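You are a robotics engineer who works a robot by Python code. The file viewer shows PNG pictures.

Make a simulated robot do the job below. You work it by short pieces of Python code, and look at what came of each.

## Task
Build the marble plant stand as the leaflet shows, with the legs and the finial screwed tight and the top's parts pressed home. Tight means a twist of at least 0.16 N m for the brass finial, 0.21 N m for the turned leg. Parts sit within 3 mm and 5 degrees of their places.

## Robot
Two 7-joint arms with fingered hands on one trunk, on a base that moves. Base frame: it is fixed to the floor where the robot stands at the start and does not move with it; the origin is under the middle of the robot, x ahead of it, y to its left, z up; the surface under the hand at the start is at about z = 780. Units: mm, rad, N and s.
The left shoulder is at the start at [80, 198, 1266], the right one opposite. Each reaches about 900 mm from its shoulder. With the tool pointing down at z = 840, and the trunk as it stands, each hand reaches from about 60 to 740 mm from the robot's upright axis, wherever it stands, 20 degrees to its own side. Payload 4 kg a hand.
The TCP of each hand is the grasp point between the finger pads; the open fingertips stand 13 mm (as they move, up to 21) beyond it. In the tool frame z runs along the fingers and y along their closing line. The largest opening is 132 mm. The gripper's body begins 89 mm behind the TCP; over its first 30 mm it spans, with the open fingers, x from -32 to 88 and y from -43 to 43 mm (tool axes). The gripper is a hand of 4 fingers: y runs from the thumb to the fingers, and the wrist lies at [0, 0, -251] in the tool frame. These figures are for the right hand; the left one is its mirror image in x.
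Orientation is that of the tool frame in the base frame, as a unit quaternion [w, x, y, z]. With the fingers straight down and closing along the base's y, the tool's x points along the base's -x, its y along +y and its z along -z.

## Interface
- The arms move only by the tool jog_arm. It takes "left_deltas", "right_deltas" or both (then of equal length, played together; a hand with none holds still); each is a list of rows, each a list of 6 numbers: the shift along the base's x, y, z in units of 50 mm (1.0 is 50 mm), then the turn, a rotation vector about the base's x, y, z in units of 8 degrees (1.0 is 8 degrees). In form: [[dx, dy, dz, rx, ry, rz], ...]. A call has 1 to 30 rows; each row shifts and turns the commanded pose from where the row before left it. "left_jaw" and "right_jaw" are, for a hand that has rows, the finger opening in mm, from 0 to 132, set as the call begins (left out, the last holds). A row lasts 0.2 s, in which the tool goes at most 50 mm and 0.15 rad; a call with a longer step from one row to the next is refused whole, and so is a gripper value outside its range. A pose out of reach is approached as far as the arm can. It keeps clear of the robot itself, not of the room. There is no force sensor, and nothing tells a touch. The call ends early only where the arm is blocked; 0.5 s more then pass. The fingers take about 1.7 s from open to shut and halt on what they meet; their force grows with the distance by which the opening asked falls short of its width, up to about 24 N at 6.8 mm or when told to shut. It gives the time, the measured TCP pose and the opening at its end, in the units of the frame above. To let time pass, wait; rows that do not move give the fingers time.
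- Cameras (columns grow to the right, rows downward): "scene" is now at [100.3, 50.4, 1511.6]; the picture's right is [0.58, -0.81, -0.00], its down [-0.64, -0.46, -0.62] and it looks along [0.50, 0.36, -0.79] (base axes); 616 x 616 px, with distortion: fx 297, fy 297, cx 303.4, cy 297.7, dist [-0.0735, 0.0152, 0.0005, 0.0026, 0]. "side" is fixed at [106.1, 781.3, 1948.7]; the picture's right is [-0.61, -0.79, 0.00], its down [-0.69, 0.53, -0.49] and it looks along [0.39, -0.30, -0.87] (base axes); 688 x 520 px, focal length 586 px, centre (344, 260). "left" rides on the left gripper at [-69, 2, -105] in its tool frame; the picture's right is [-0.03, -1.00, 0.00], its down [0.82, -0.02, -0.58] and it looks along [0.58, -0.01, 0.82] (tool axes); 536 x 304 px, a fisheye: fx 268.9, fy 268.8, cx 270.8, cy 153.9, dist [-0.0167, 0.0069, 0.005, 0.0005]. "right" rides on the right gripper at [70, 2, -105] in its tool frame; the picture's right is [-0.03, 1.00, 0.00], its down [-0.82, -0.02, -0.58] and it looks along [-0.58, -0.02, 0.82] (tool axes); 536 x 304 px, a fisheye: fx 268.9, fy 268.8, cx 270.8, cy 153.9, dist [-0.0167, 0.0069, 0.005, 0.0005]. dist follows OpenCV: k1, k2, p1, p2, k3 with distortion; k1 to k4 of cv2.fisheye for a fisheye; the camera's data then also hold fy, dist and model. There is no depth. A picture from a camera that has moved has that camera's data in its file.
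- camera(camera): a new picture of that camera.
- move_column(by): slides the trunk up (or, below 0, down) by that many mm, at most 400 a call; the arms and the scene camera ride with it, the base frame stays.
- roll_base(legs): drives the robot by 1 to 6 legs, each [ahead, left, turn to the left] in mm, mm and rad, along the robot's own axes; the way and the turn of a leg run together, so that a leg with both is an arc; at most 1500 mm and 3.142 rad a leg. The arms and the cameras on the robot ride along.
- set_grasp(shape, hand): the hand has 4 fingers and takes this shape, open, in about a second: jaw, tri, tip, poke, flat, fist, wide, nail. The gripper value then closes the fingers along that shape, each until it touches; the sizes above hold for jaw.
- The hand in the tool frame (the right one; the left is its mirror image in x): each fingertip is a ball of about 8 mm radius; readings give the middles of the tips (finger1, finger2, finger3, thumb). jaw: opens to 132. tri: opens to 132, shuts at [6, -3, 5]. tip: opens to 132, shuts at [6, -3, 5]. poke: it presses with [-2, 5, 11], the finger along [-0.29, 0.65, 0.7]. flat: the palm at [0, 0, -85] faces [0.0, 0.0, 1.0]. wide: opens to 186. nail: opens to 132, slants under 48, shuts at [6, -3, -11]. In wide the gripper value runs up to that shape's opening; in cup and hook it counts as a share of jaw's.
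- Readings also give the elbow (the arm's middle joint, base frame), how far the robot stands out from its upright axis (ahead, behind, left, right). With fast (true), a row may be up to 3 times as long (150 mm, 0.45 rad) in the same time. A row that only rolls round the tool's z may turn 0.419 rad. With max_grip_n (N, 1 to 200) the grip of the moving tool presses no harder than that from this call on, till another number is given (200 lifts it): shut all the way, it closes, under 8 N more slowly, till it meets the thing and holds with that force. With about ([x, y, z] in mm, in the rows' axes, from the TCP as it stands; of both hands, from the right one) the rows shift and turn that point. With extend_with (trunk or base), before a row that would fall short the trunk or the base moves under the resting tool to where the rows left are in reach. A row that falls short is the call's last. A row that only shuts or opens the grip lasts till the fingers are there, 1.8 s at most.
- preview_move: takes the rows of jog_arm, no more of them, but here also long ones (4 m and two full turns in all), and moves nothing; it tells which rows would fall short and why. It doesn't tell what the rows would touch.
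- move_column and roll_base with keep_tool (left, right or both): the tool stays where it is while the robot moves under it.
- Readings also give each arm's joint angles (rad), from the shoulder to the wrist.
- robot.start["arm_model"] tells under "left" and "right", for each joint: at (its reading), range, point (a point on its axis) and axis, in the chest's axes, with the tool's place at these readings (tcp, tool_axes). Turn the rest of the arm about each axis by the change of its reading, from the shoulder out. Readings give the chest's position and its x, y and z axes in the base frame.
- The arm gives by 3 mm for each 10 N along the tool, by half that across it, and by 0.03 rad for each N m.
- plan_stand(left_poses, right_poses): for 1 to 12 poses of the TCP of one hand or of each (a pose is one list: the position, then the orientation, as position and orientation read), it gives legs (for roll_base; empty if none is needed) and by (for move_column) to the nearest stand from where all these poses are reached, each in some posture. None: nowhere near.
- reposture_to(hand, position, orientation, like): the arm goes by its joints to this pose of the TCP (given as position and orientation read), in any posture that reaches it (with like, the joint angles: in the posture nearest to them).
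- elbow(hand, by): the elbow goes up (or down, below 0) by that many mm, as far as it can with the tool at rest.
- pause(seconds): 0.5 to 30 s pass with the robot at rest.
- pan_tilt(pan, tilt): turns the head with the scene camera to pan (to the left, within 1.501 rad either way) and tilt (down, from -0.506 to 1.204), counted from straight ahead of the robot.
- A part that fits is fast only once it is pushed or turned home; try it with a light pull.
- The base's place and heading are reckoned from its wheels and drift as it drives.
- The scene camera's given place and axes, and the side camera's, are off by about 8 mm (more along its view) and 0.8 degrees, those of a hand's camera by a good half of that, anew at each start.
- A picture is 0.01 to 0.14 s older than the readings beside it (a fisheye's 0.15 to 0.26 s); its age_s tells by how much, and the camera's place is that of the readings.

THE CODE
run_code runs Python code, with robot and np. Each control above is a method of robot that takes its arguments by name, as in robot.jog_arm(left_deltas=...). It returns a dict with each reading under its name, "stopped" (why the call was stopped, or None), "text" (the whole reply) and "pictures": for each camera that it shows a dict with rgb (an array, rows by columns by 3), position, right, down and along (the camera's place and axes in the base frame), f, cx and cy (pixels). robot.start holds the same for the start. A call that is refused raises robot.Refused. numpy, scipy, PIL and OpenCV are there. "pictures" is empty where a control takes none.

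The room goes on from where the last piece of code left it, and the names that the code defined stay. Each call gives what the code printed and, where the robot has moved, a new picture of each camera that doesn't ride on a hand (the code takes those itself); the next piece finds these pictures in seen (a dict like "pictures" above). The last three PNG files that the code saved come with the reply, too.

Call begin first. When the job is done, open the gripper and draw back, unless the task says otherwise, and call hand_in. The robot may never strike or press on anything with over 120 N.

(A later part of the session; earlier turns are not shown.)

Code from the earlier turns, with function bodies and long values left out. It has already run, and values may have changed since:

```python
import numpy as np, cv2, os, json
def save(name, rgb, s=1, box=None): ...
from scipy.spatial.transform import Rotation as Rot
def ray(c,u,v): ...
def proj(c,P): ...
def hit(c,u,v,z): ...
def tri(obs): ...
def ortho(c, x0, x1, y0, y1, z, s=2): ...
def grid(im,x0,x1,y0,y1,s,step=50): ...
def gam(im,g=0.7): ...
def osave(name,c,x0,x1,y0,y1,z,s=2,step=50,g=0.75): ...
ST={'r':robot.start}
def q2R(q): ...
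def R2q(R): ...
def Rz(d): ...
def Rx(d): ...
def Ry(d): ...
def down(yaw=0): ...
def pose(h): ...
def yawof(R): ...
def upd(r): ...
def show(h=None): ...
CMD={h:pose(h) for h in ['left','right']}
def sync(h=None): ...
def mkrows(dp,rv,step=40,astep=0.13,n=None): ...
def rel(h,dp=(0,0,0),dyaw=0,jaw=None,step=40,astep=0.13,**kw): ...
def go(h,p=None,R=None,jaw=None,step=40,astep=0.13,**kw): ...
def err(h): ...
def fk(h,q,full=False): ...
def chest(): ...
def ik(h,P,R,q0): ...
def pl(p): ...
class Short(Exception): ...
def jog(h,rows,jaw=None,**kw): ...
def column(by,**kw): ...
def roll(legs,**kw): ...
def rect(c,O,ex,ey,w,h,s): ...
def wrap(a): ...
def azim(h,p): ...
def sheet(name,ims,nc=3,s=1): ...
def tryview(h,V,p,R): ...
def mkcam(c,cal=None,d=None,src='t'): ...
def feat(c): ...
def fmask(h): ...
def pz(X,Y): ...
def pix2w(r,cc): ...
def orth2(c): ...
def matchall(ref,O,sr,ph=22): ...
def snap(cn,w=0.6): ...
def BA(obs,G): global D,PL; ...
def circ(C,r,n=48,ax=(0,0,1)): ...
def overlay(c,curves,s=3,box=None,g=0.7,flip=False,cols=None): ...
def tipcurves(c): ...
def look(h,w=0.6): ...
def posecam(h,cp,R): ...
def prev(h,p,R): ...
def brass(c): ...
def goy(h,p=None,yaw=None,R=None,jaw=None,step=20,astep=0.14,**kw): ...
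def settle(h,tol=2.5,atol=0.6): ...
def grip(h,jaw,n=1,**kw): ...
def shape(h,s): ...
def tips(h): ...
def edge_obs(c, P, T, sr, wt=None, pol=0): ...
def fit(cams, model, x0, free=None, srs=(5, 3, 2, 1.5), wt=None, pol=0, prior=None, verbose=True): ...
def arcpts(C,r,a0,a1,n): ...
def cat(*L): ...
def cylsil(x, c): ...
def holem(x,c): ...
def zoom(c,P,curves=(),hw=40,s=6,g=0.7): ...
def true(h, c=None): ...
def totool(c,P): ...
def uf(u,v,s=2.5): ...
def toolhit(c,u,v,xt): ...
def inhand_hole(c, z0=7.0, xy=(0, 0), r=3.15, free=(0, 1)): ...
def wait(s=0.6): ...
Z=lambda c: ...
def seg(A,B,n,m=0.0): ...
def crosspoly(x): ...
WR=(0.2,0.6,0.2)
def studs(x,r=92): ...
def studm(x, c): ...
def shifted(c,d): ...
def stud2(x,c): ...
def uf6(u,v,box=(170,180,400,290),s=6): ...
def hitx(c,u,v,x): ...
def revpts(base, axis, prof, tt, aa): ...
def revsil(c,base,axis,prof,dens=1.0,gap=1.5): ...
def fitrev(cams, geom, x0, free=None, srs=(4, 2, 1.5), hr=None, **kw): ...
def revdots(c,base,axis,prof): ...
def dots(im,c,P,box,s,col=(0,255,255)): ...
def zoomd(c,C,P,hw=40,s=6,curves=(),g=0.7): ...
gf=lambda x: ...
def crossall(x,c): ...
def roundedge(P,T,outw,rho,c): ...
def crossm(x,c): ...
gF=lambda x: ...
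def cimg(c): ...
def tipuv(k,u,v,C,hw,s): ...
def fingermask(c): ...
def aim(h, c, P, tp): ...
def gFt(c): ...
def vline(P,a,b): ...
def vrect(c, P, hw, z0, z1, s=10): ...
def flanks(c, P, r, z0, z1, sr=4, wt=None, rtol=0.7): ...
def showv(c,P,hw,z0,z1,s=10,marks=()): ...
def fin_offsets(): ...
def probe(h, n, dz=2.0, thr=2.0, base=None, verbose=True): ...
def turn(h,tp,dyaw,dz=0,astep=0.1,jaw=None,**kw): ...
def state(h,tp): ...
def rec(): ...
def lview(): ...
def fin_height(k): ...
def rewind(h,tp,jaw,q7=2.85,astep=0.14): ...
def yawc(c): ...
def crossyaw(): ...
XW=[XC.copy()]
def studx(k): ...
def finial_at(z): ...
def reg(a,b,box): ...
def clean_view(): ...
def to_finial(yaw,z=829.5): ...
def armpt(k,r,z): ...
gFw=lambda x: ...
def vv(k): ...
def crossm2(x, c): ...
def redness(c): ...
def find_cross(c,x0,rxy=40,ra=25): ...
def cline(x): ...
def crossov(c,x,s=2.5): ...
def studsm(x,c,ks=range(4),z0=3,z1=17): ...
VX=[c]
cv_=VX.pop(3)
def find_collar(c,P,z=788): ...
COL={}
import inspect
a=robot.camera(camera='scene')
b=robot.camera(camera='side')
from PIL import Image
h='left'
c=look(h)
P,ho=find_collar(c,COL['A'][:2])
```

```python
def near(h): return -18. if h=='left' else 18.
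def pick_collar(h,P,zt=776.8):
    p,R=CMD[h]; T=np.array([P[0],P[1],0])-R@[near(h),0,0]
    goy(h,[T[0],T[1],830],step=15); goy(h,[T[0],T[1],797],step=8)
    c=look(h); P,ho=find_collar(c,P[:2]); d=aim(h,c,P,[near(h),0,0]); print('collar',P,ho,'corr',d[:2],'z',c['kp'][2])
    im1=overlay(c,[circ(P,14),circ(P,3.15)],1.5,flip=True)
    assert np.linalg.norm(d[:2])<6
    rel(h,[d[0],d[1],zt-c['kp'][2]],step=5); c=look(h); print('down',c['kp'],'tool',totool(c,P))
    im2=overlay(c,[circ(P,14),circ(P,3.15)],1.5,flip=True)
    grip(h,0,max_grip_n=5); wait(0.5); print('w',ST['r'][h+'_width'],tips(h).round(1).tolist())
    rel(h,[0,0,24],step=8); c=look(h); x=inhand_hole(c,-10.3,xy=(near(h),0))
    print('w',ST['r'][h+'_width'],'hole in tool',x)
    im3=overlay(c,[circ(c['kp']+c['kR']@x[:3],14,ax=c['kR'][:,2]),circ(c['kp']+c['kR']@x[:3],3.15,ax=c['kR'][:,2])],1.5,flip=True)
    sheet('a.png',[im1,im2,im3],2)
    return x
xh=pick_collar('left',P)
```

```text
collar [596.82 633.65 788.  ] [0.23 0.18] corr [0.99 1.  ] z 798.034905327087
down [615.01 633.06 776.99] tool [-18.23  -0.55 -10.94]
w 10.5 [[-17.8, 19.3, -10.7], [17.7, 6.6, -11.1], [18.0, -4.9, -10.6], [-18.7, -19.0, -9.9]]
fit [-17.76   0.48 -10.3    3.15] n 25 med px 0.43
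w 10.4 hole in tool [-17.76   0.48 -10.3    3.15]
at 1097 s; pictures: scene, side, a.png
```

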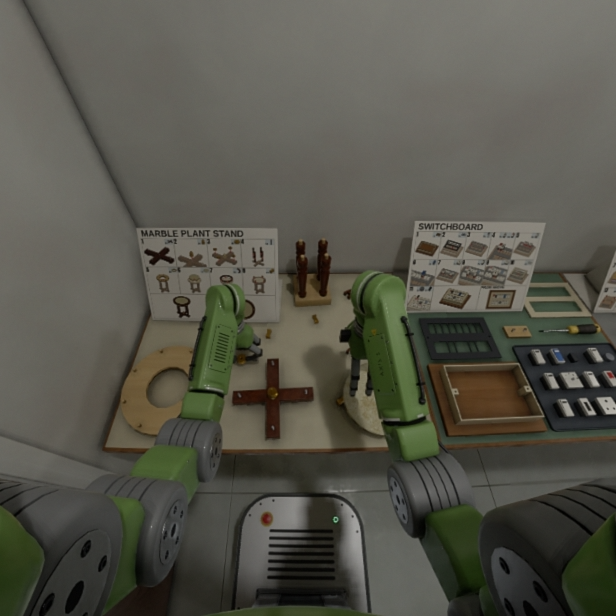

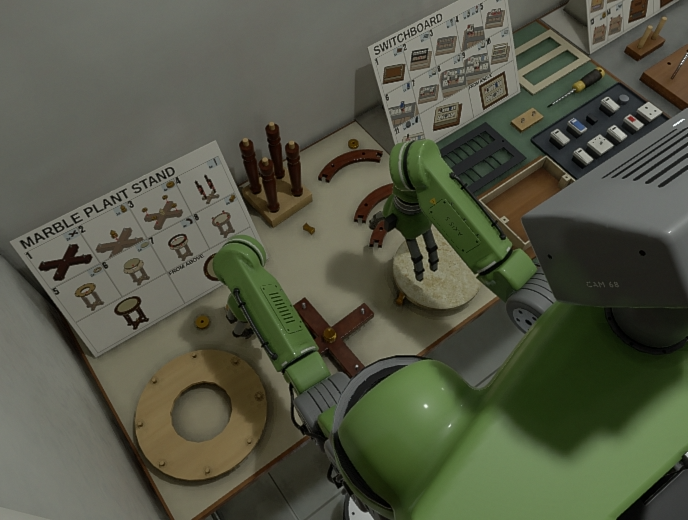

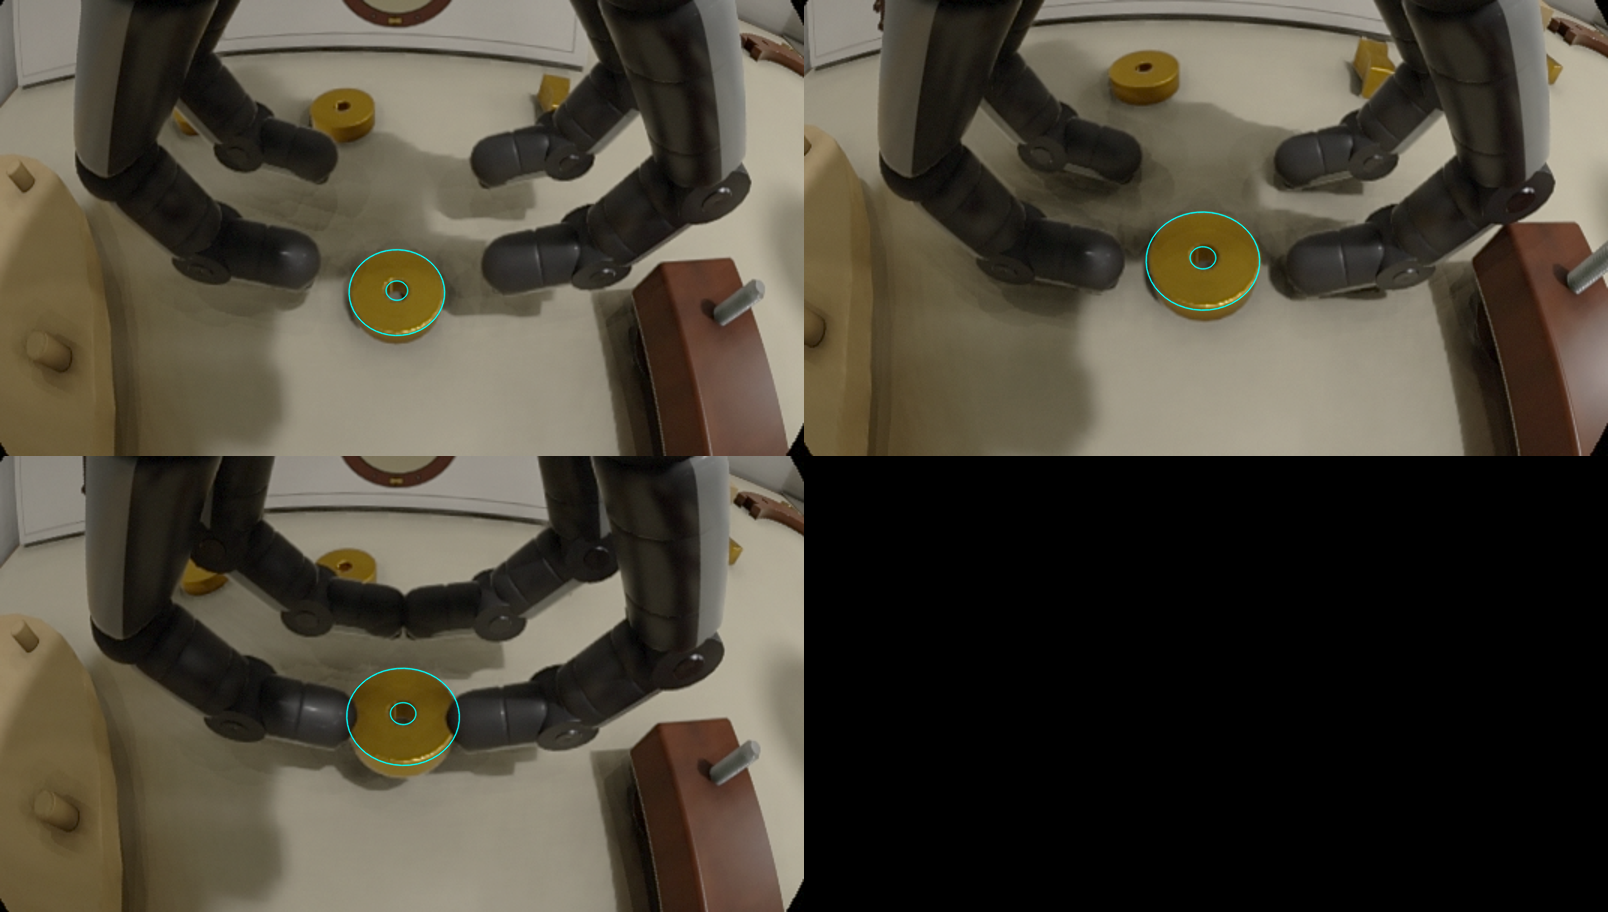

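```python
h='left'
rel(h,[0,0,70],step=10)
S=studs(XW[0],89); print(S)
for k in range(4):
    for y in (XW[0][3]+90*k, XW[0][3]+90*k+180):
        R=down(y); T=S[k]-R@[-18,0,0]; T[2]=810
        r=robot.plan_stand(left_poses=[[*map(float,T),*map(float,np.roll(Rot.from_matrix(R).as_quat(),1))]])
        print(k,round(y),T.round(),r.get('legs'),r.get('by'))
R=down(182.3); T=S[2]-R@[-18,0,0]; T[2]=810; prev(h,T,R)
```

```text
[array([578.04, 541.78, 808.31]), array([485.61, 627.21, 808.31]), array([400.18, 534.77, 808.31]), array([492.62, 449.35, 808.31])]
0 2 [560. 541. 810.] [] 0.0
0 182 [596. 542. 810.] [] -100.0
1 92 [486. 609. 810.] [] 0.0
1 272 [485. 645. 810.] [] 0.0
2 182 [418. 535. 810.] [] 0.0
2 362 [382. 534. 810.] [] 0.0
3 272 [492. 467. 810.] [] 0.0
3 452 [493. 431. 810.] [] 0.0
every row is in reach
left fingertips at the last pose, as now bent (base frame): [[400.0, 514.0, 823.0], [436.0, 529.0, 823.0], [435.0, 541.0, 823.0], [399.0, 552.0, 822.0]]
at 1099 s; pictures: scene, side
```

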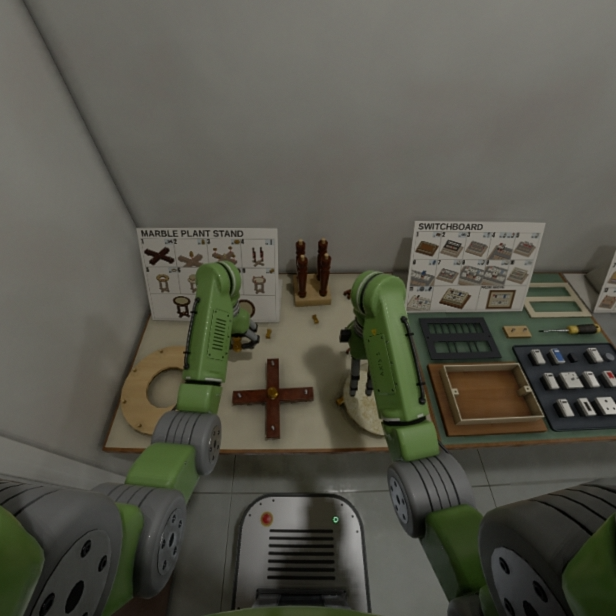

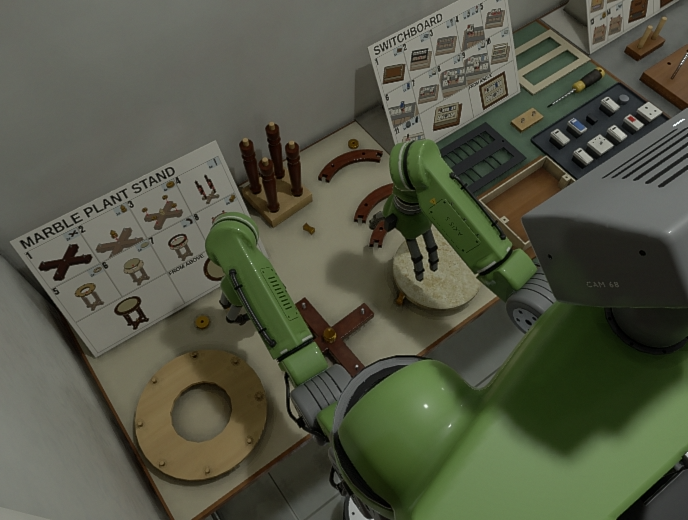

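```python
def over_stud(h,k,yaw,z=845):
    R=down(yaw); T=studs(XW[0],89)[k]-R@[xh[0],xh[1],0]
    goy(h,[T[0],T[1],max(880,CMD[h][0][2])],yaw,step=15); goy(h,[T[0],T[1],z],step=8)
def see_stud(h,k,name=None,fitz=False):
    c=look(h); x=fit([c],crossm2,XW[0],free=[0,1,3],srs=(5,3,2,1.5),wt=WR); S=studs(x,89)[k]
    y=inhand_hole(c,xh[2],xy=xh[:2]); H=c['kp']+c['kR']@(y[:3]+[0,0,8])
    print('cross',x[:4],'stud',S,'collar bottom',H,'d',S[:2]-H[:2],'above tip %.1f'%(H[2]-S[2]-20.5))
    im=overlay(c,[cline(x),circ(S+[0,0,.5],3),circ(S+[0,0,20.5],3),circ(c['kp']+c['kR']@y[:3],3.15),circ(c['kp']+c['kR']@y[:3],14)],2.5,flip=True)
    if name: save(name,im)
    return c,x,S,H
over_stud('left',2,182.3,850)
c,x,S,H=see_stud('left',2,'a.png'); show('left')
```

```text
fit [490.4  537.87 808.31   2.2  108.83  16.97  20.  ] n 61 med px 0.15
fit [-17.83   0.34 -10.3    3.15] n 25 med px 0.23
cross [490.4  537.87 808.31   2.2 ] stud [401.47 534.45 808.31] collar bottom [397.34 533.82 855.89] d [4.13 0.62] above tip 27.1
left [415.3 535.3 853.4] yaw -177.6 z [-0.002, -0.004, -1.0] w 10.4 nail q [-0.46, -0.43, 0.56, 1.81, 2.13, 2.53, 1.09]
at 1105 s; pictures: scene, side, a.png
```

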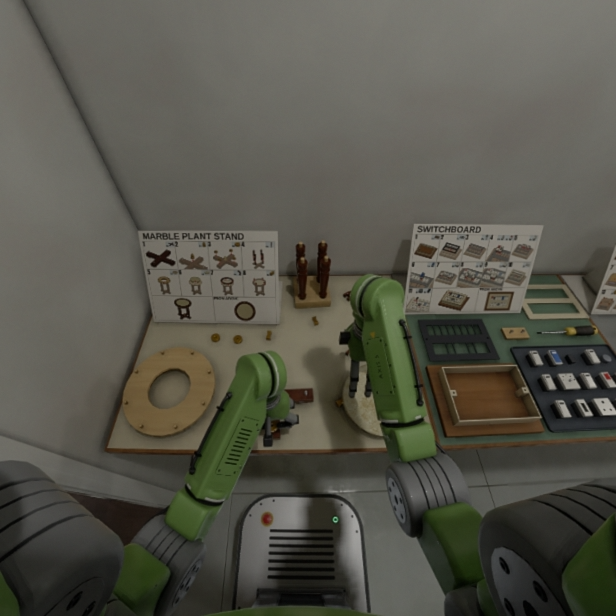

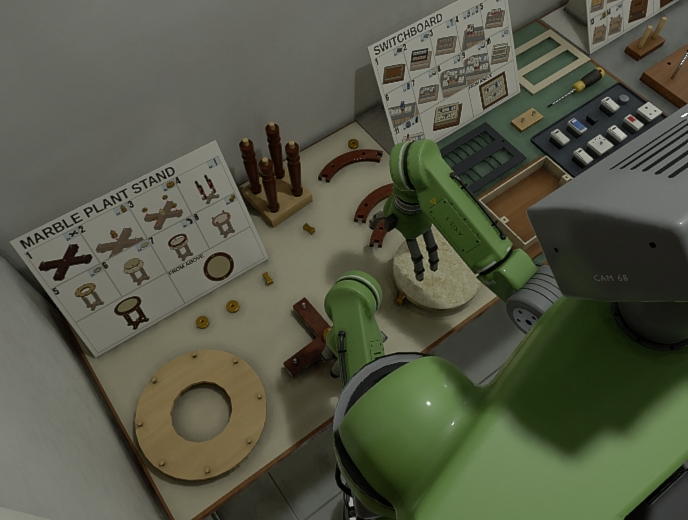

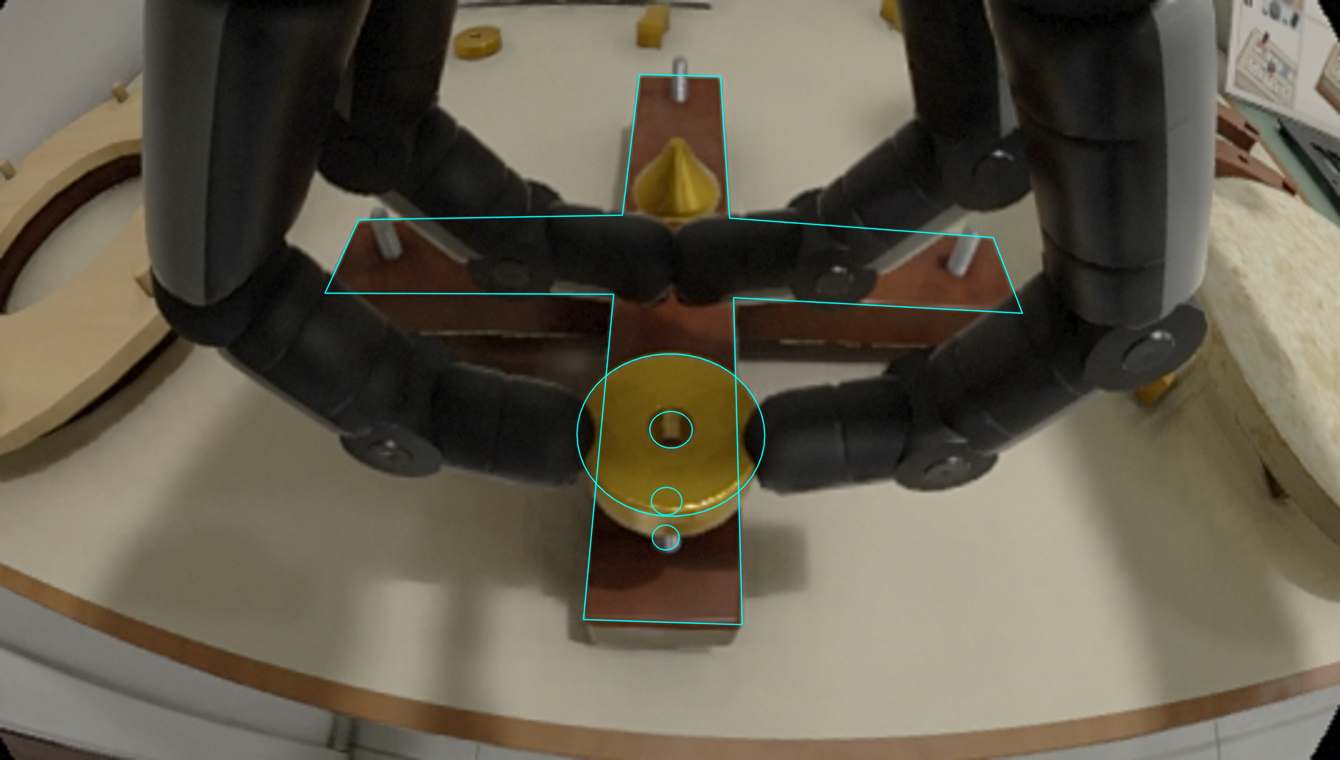

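```python
def see_stud(h,k,name=None):
    c=look(h); x=fit([c],crossm2,XW[0],free=[0,1,2,3],srs=(5,3,2,1.5),wt=WR,verbose=False); S=studs(x,89)[k]
    y=inhand_hole(c,xh[2],xy=xh[:2]); H=c['kp']+c['kR']@(y[:3]+[0,0,8])
    print('cross',x[:4],'stud',S,'collar bottom',H,'d',S[:2]-H[:2],'above tip %.1f'%(H[2]-S[2]-20.5),'lag',c['kp']-CMD[h][0])
    im=overlay(c,[cline(x)]+[circ(P+[0,0,z],3) for P in studs(x,89) for z in (0.5,20.5)]+[circ(c['kp']+c['kR']@y[:3],3.15),circ(c['kp']+c['kR']@y[:3],14)],2.5,flip=True)
    if name: save(name,im)
    return c,x,S,H
h='left'
c,x,S,H=see_stud(h,2)
rel(h,[*(S-H)[:2],-(H[2]-S[2]-20.5)+8],step=5)
c,x,S,H=see_stud(h,2,'a.png')
```

```text
fit [-17.81   0.36 -10.3    3.15] n 26 med px 0.25
cross [489.94 537.89 808.6    2.19] stud [401.   534.49 808.6 ] collar bottom [397.34 533.82 855.84] d [3.66 0.67] above tip 26.7 lag [-2.79 -1.02  3.44]
fit [-17.72   0.4  -10.3    3.15] n 26 med px 0.51
cross [490.69 538.55 808.85   2.14] stud [401.76 535.23 808.85] collar bottom [402.87 534.98 836.53] d [-1.11  0.25] above tip 7.2 lag [-1.02 -0.51  2.87]
at 1107 s; pictures: scene, side, a.png
```

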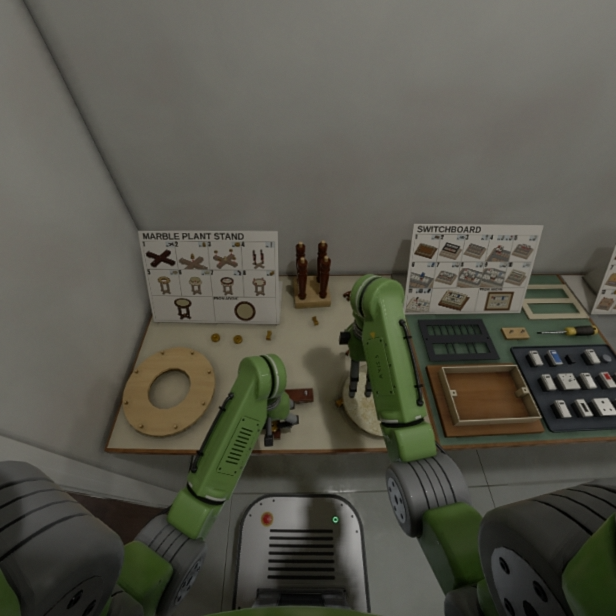

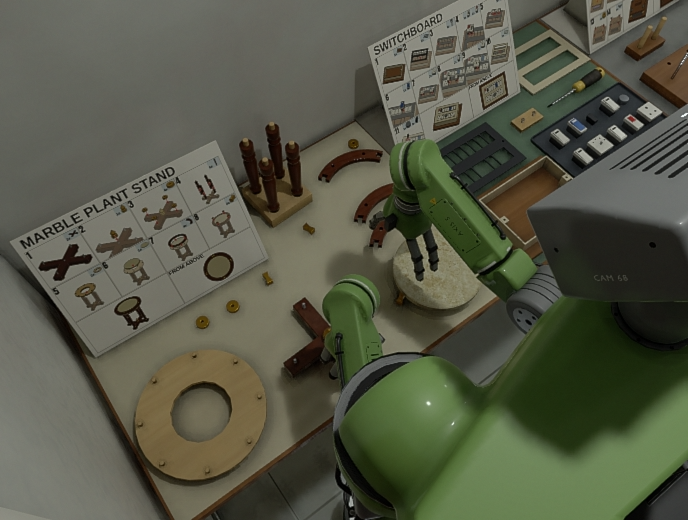

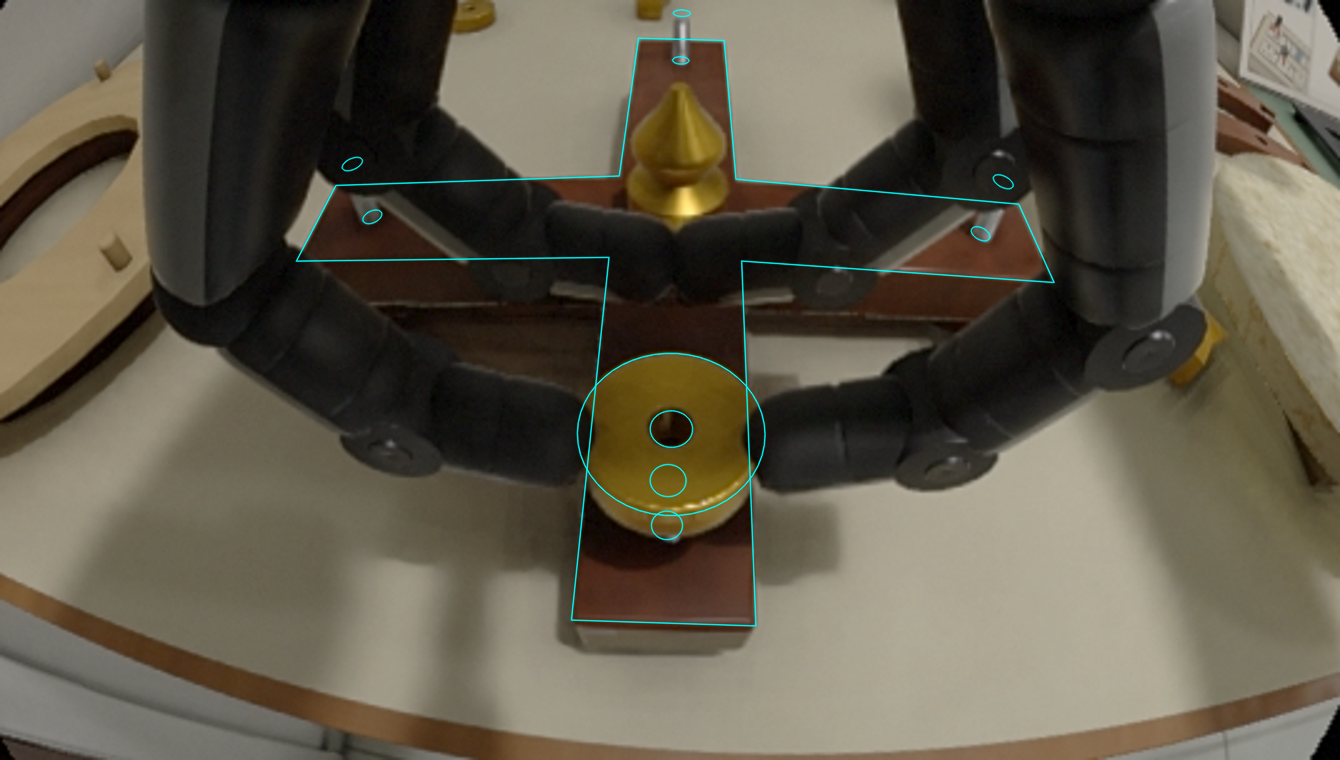

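```python
h='left'
rel(h,[*(S-H)[:2],-5],step=3)
c,x,S,H=see_stud(h,2)
ims=[]
for i in range(4):
    d=(S-H)[:2]*0.8 if np.linalg.norm((S-H)[:2])>0.35 else [0,0]
    rel(h,[d[0],d[1],-2],step=3); c,x,S,H=see_stud(h,2)
    ims.append(zoom(c,H,hw=60,s=4))
sheet('a.png',ims,2)
```

```text
fit [-17.71   0.44 -10.3    3.15] n 26 med px 0.49
cross [489.73 538.42 809.44   2.24] stud [400.8  534.93 809.44] collar bottom [402.3  535.53 831.51] d [-1.5  -0.59] above tip 1.6 lag [-0.48 -0.13  2.87]
fit [-17.7    0.43 -10.3    3.15] n 26 med px 0.51
cross [491.34 537.92 808.83   2.14] stud [402.4  534.59 808.83] collar bottom [400.79 534.2  829.  ] d [1.61 0.39] above tip -0.3 lag [-0.8  -1.02  2.35]
fit [-17.65   0.39 -10.3    3.15] n 26 med px 0.25
cross [491.53 537.93 808.66   2.28] stud [402.6  534.39 808.66] collar bottom [402.11 533.87 826.9 ] d [0.49 0.52] above tip -2.3 lag [-0.83 -1.67  2.27]
fit [-17.87   0.13 -10.3    3.15] n 26 med px 0.33
cross [491.25 537.95 808.4    2.3 ] stud [402.32 534.39 808.4 ] collar bottom [402.08 534.27 824.62] d [0.24 0.12] above tip -4.3 lag [-1.01 -1.96  1.95]
fit [-17.86   0.22 -10.3    3.15] n 26 med px 0.19
cross [491.51 537.53 809.39   2.19] stud [402.57 534.13 809.39] collar bottom [402.3  533.71 823.94] d [0.28 0.42] above tip -6.0 lag [-0.81 -2.45  3.28]
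at 1113 s; pictures: scene, side, a.png
```

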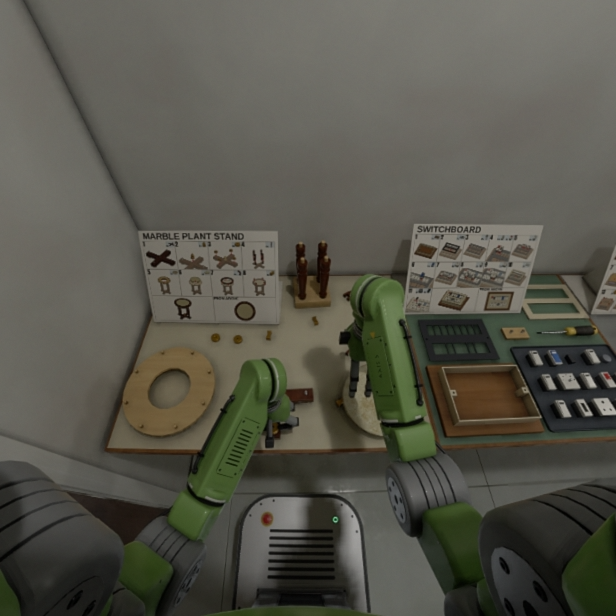

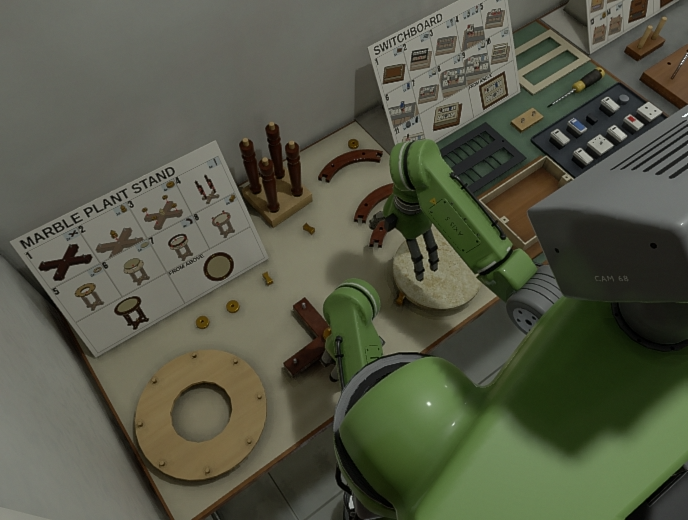

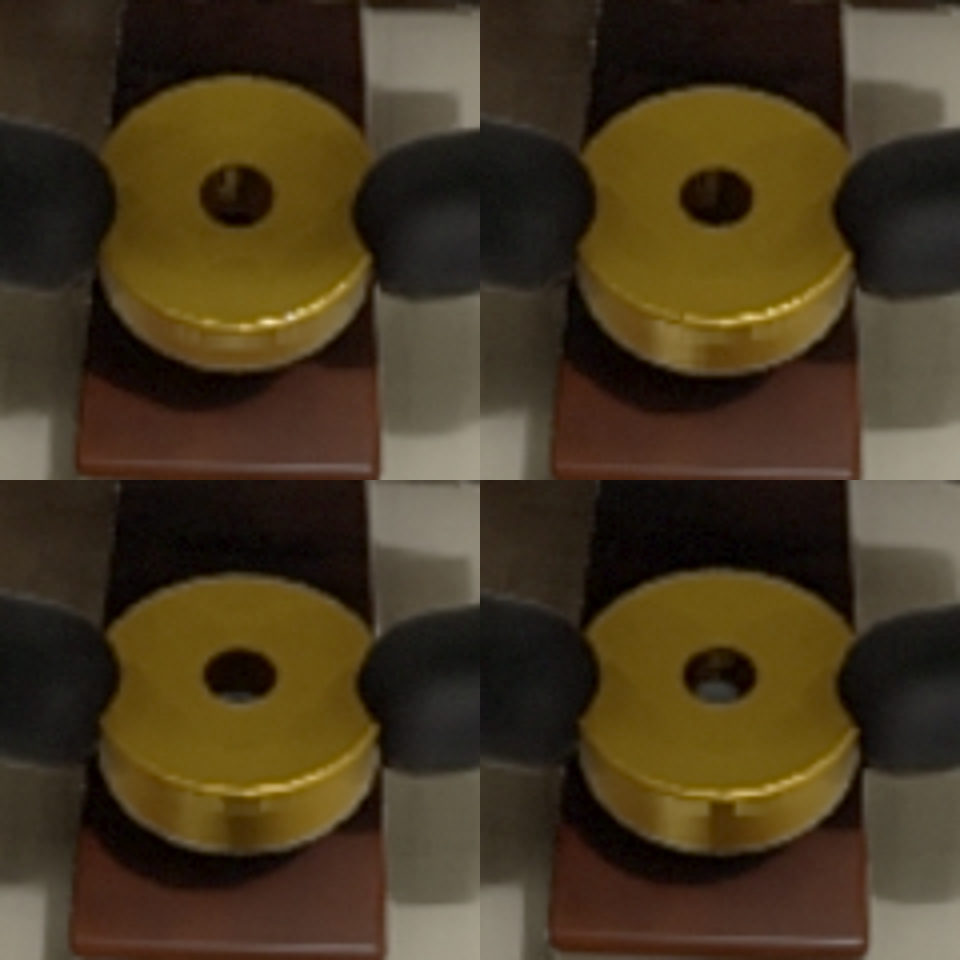

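```python
h='left'; ims=[]
for i in range(4):
    rel(h,[0,0,-2],step=3); c,x,S,H=see_stud(h,2)
    ims.append(zoom(c,H,hw=60,s=4))
    if (c['kp']-CMD[h][0])[2]>5.5: break
sheet('a.png',ims,2)
```

```text
fit [-17.85   0.45 -10.3    3.15] n 26 med px 0.19
cross [490.15 537.34 809.48   2.22] stud [401.21 533.9  809.48] collar bottom [400.8 534.  822.4] d [ 0.41 -0.1 ] above tip -7.6 lag [-2.33 -1.91  3.76]
fit [-17.87  -0.43 -10.3    3.15] n 26 med px 0.40
cross [490.45 537.81 809.44   2.22] stud [401.51 534.36 809.44] collar bottom [401.08 535.07 820.13] d [ 0.43 -0.71] above tip -9.8 lag [-1.99 -1.7   3.47]
fit [-18.78   0.44 -10.3    3.15] n 26 med px 0.20
cross [490.06 538.17 809.52   2.2 ] stud [401.13 534.76 809.52] collar bottom [400.06 534.59 817.82] d [1.07 0.17] above tip -12.2 lag [-2.14 -1.3   3.18]
fit [-18.32   0.38 -10.3    3.15] n 22 med px 0.18
cross [490.26 537.41 809.7    2.22] stud [401.32 533.97 809.7 ] collar bottom [400.41 533.87 815.66] d [0.92 0.1 ] above tip -14.5 lag [-2.24 -2.09  3.03]
at 1117 s; pictures: scene, side, a.png
```

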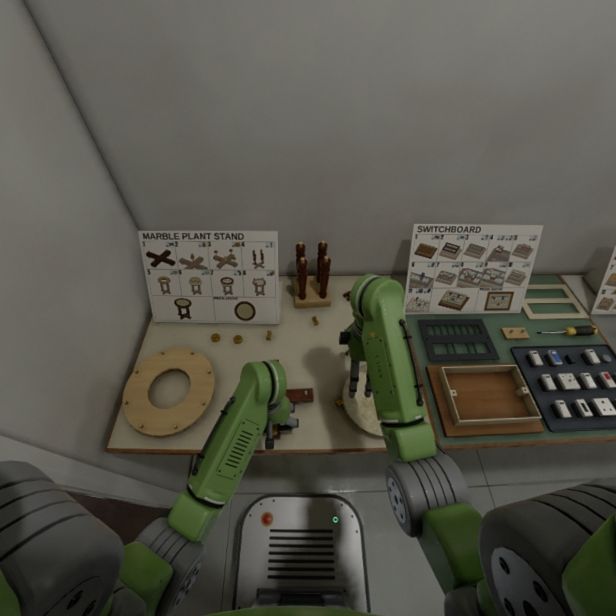

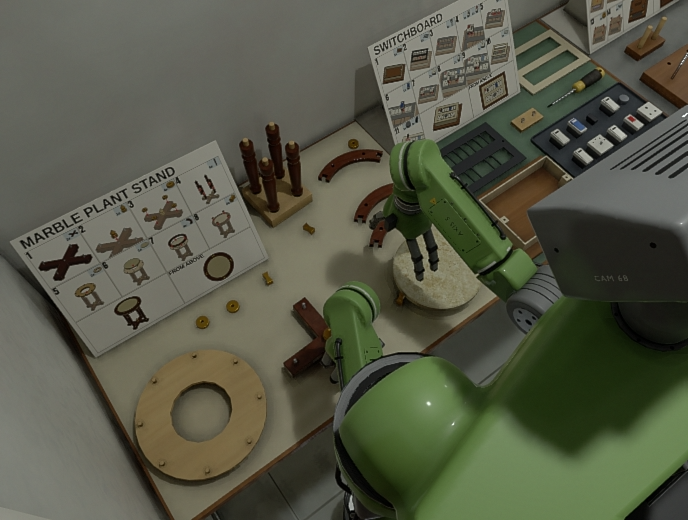

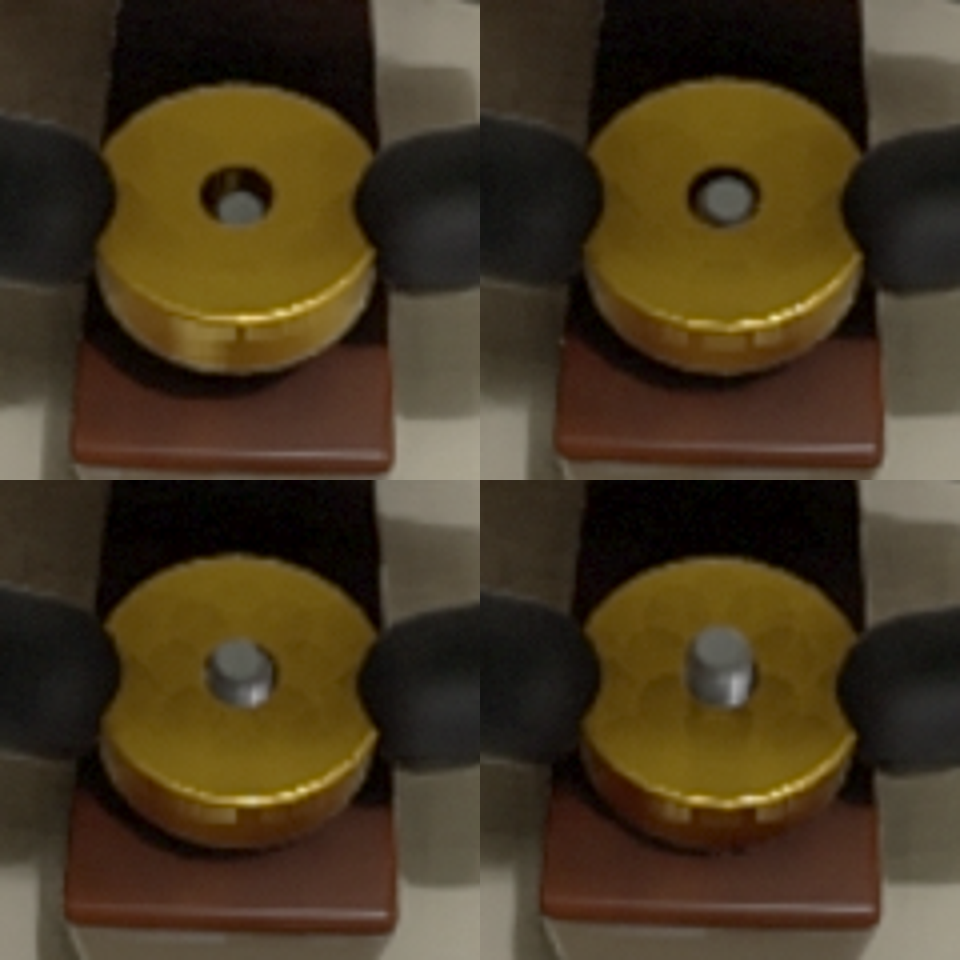

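```python
h='left'
rel(h,[0,0,-5.3],step=3); c,x,S,H=see_stud(h,2); ims=[zoom(c,H,hw=60,s=4)]
grip(h,40); wait(0.5); c=look(h); ims.append(zoom(c,H,hw=60,s=4))
rel(h,[0,0,30],step=6); c=look(h); ims.append(zoom(c,H,hw=60,s=4))
rel(h,[0,0,45],step=12); c=look(h); ims.append(zoom(c,H,hw=60,s=4))
x=fit([c],crossm2,XW[0],free=[0,1,3],srs=(5,3,2,1.5),wt=WR)
sheet('a.png',ims,2)
```

```text
fit [-18.57   0.05 -10.3    3.15] n 24 med px 0.32
cross [489.97 538.3  809.95   2.09] stud [401.03 535.06 809.95] collar bottom [400.32 535.17 811.94] d [ 0.71 -0.11] above tip -18.5 lag [-2.08 -1.11  4.57]
fit [490.   537.56 808.31   2.18 108.83  16.97  20.  ] n 80 med px 0.17
at 1125 s; pictures: scene, side, a.png
```

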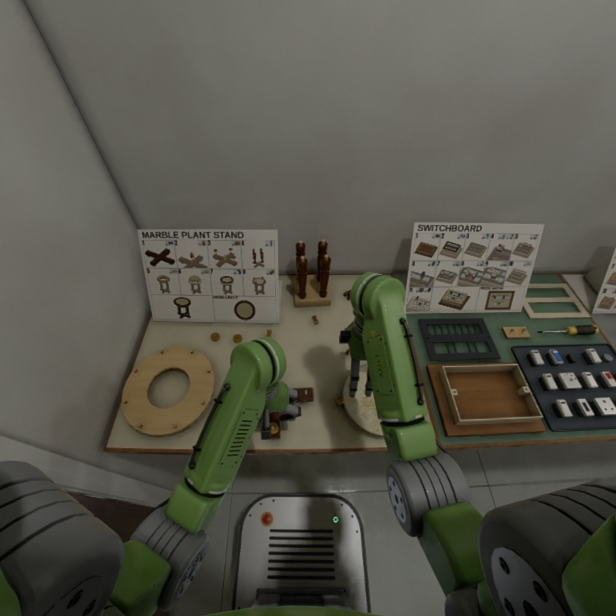

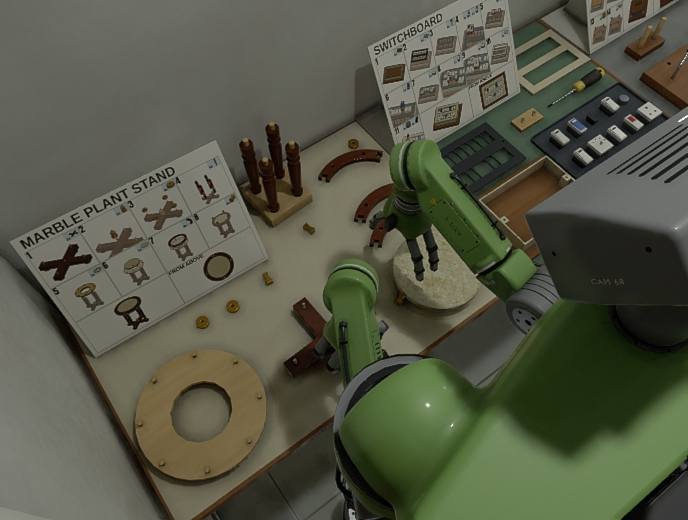

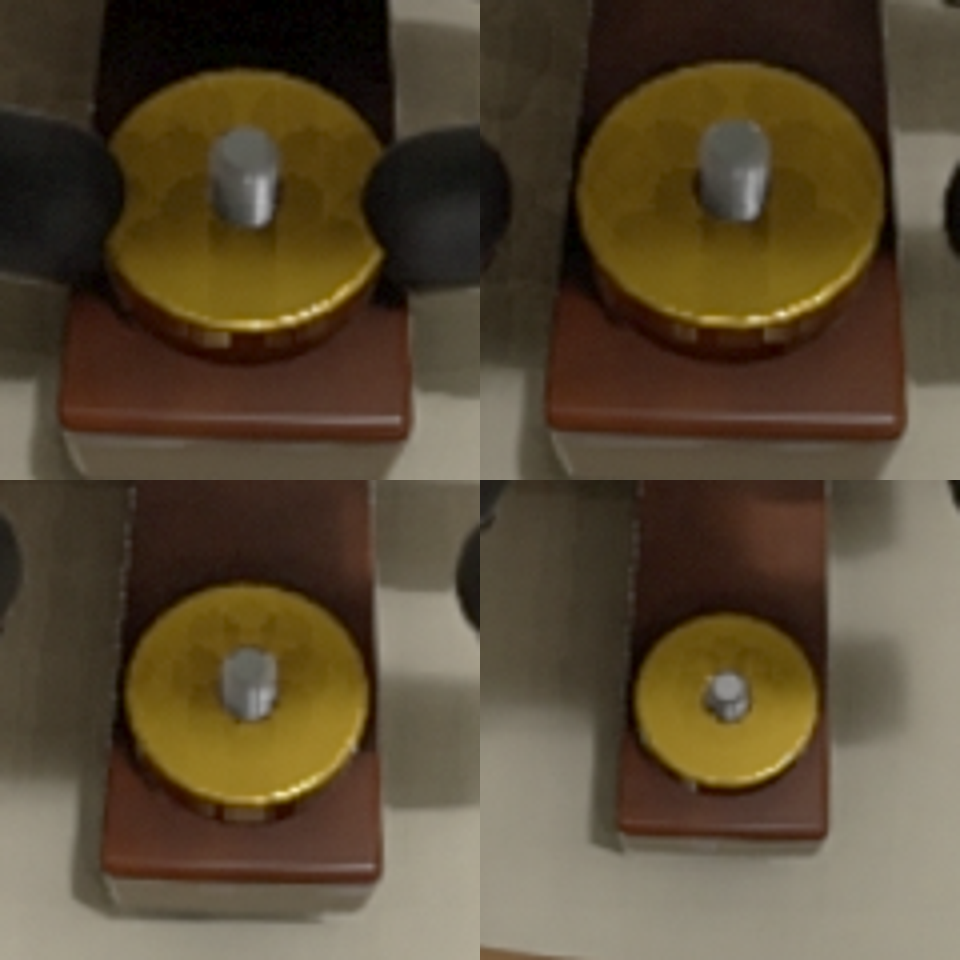

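```python
h='left'; XW[0]=x.copy(); XW[0][2]=809.0
R=down(30); T=COL['B']-R@[-18,0,0]
goy(h,[520,590,900],120,step=18); goy(h,[T[0],T[1],880],30,step=15); settle(h)
c=look(h); show(h)
P,ho=find_collar(c,COL['B'][:2]); print(P,ho)
def fprint(p,R,z,L=62,w=11):
    out=[]
    for sx in (-18,18):
        out.append(np.array([[*(p+R@[sx+a,b,0])[:2],z] for a,b in ((-w,-L),(w,-L),(w,L),(-w,L),(-w,-L))]))
    return out
T=P-R@[-18,0,0]
save('a.png',overlay(c,[circ(P,14),circ(P,3.15)]+fprint(T,R,785),2.5,flip=True))
```

```text
settle left [-1.69 -1.43  2.7   0.08  0.14  0.13] -> [ 1.31 -0.43 -1.2   0.   -0.    0.13]
left [666.5 650.8 878.8] yaw 30.1 z [0.0, 0.0, -1.0] w 40.7 nail q [-0.01, 0.19, 0.84, 0.69, 2.41, 2.13, -1.74]
[681.23 659.23 788.  ] [1.09 1.15]
at 1132 s; pictures: scene, side, a.png
```

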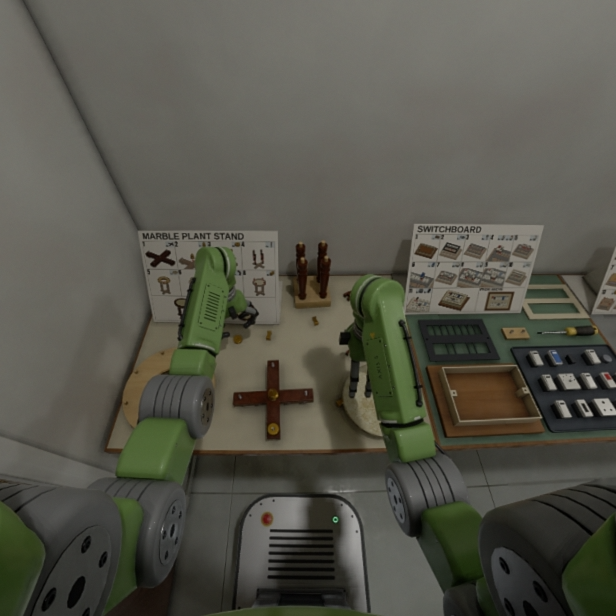

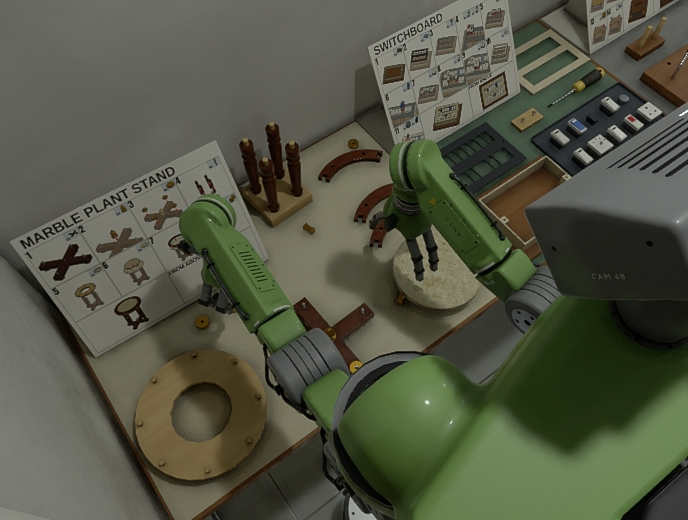

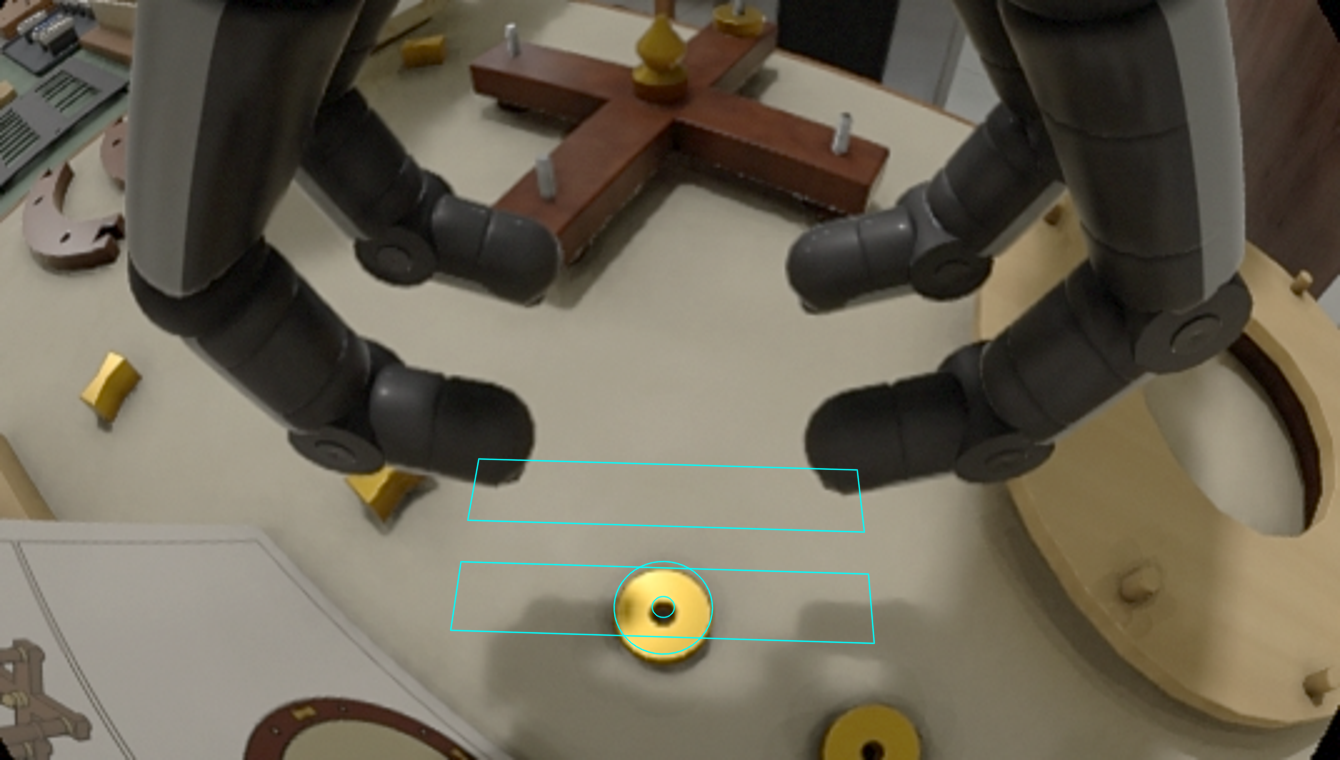

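```python
h='left'; P=P+[*ho,0]; T=P-R@[-18,0,0]
goy(h,[T[0],T[1],830],step=12); goy(h,[T[0],T[1],797],step=8)
c=look(h); P2,ho=find_collar(c,P[:2]); print(P,P2,ho,aim(h,c,P2,[-18,0,0]),c['kp'])
save('a.png',overlay(c,[circ(P2,14),circ(P2,3.15)],2.5,flip=True))
```

```text
[682.33 660.38 788.  ] [683.56 659.93 788.  ] [0.03 0.17] [-0.05 -0.4  -7.67] [668.02 651.31 795.66]
at 1136 s; pictures: scene, side, a.png
```

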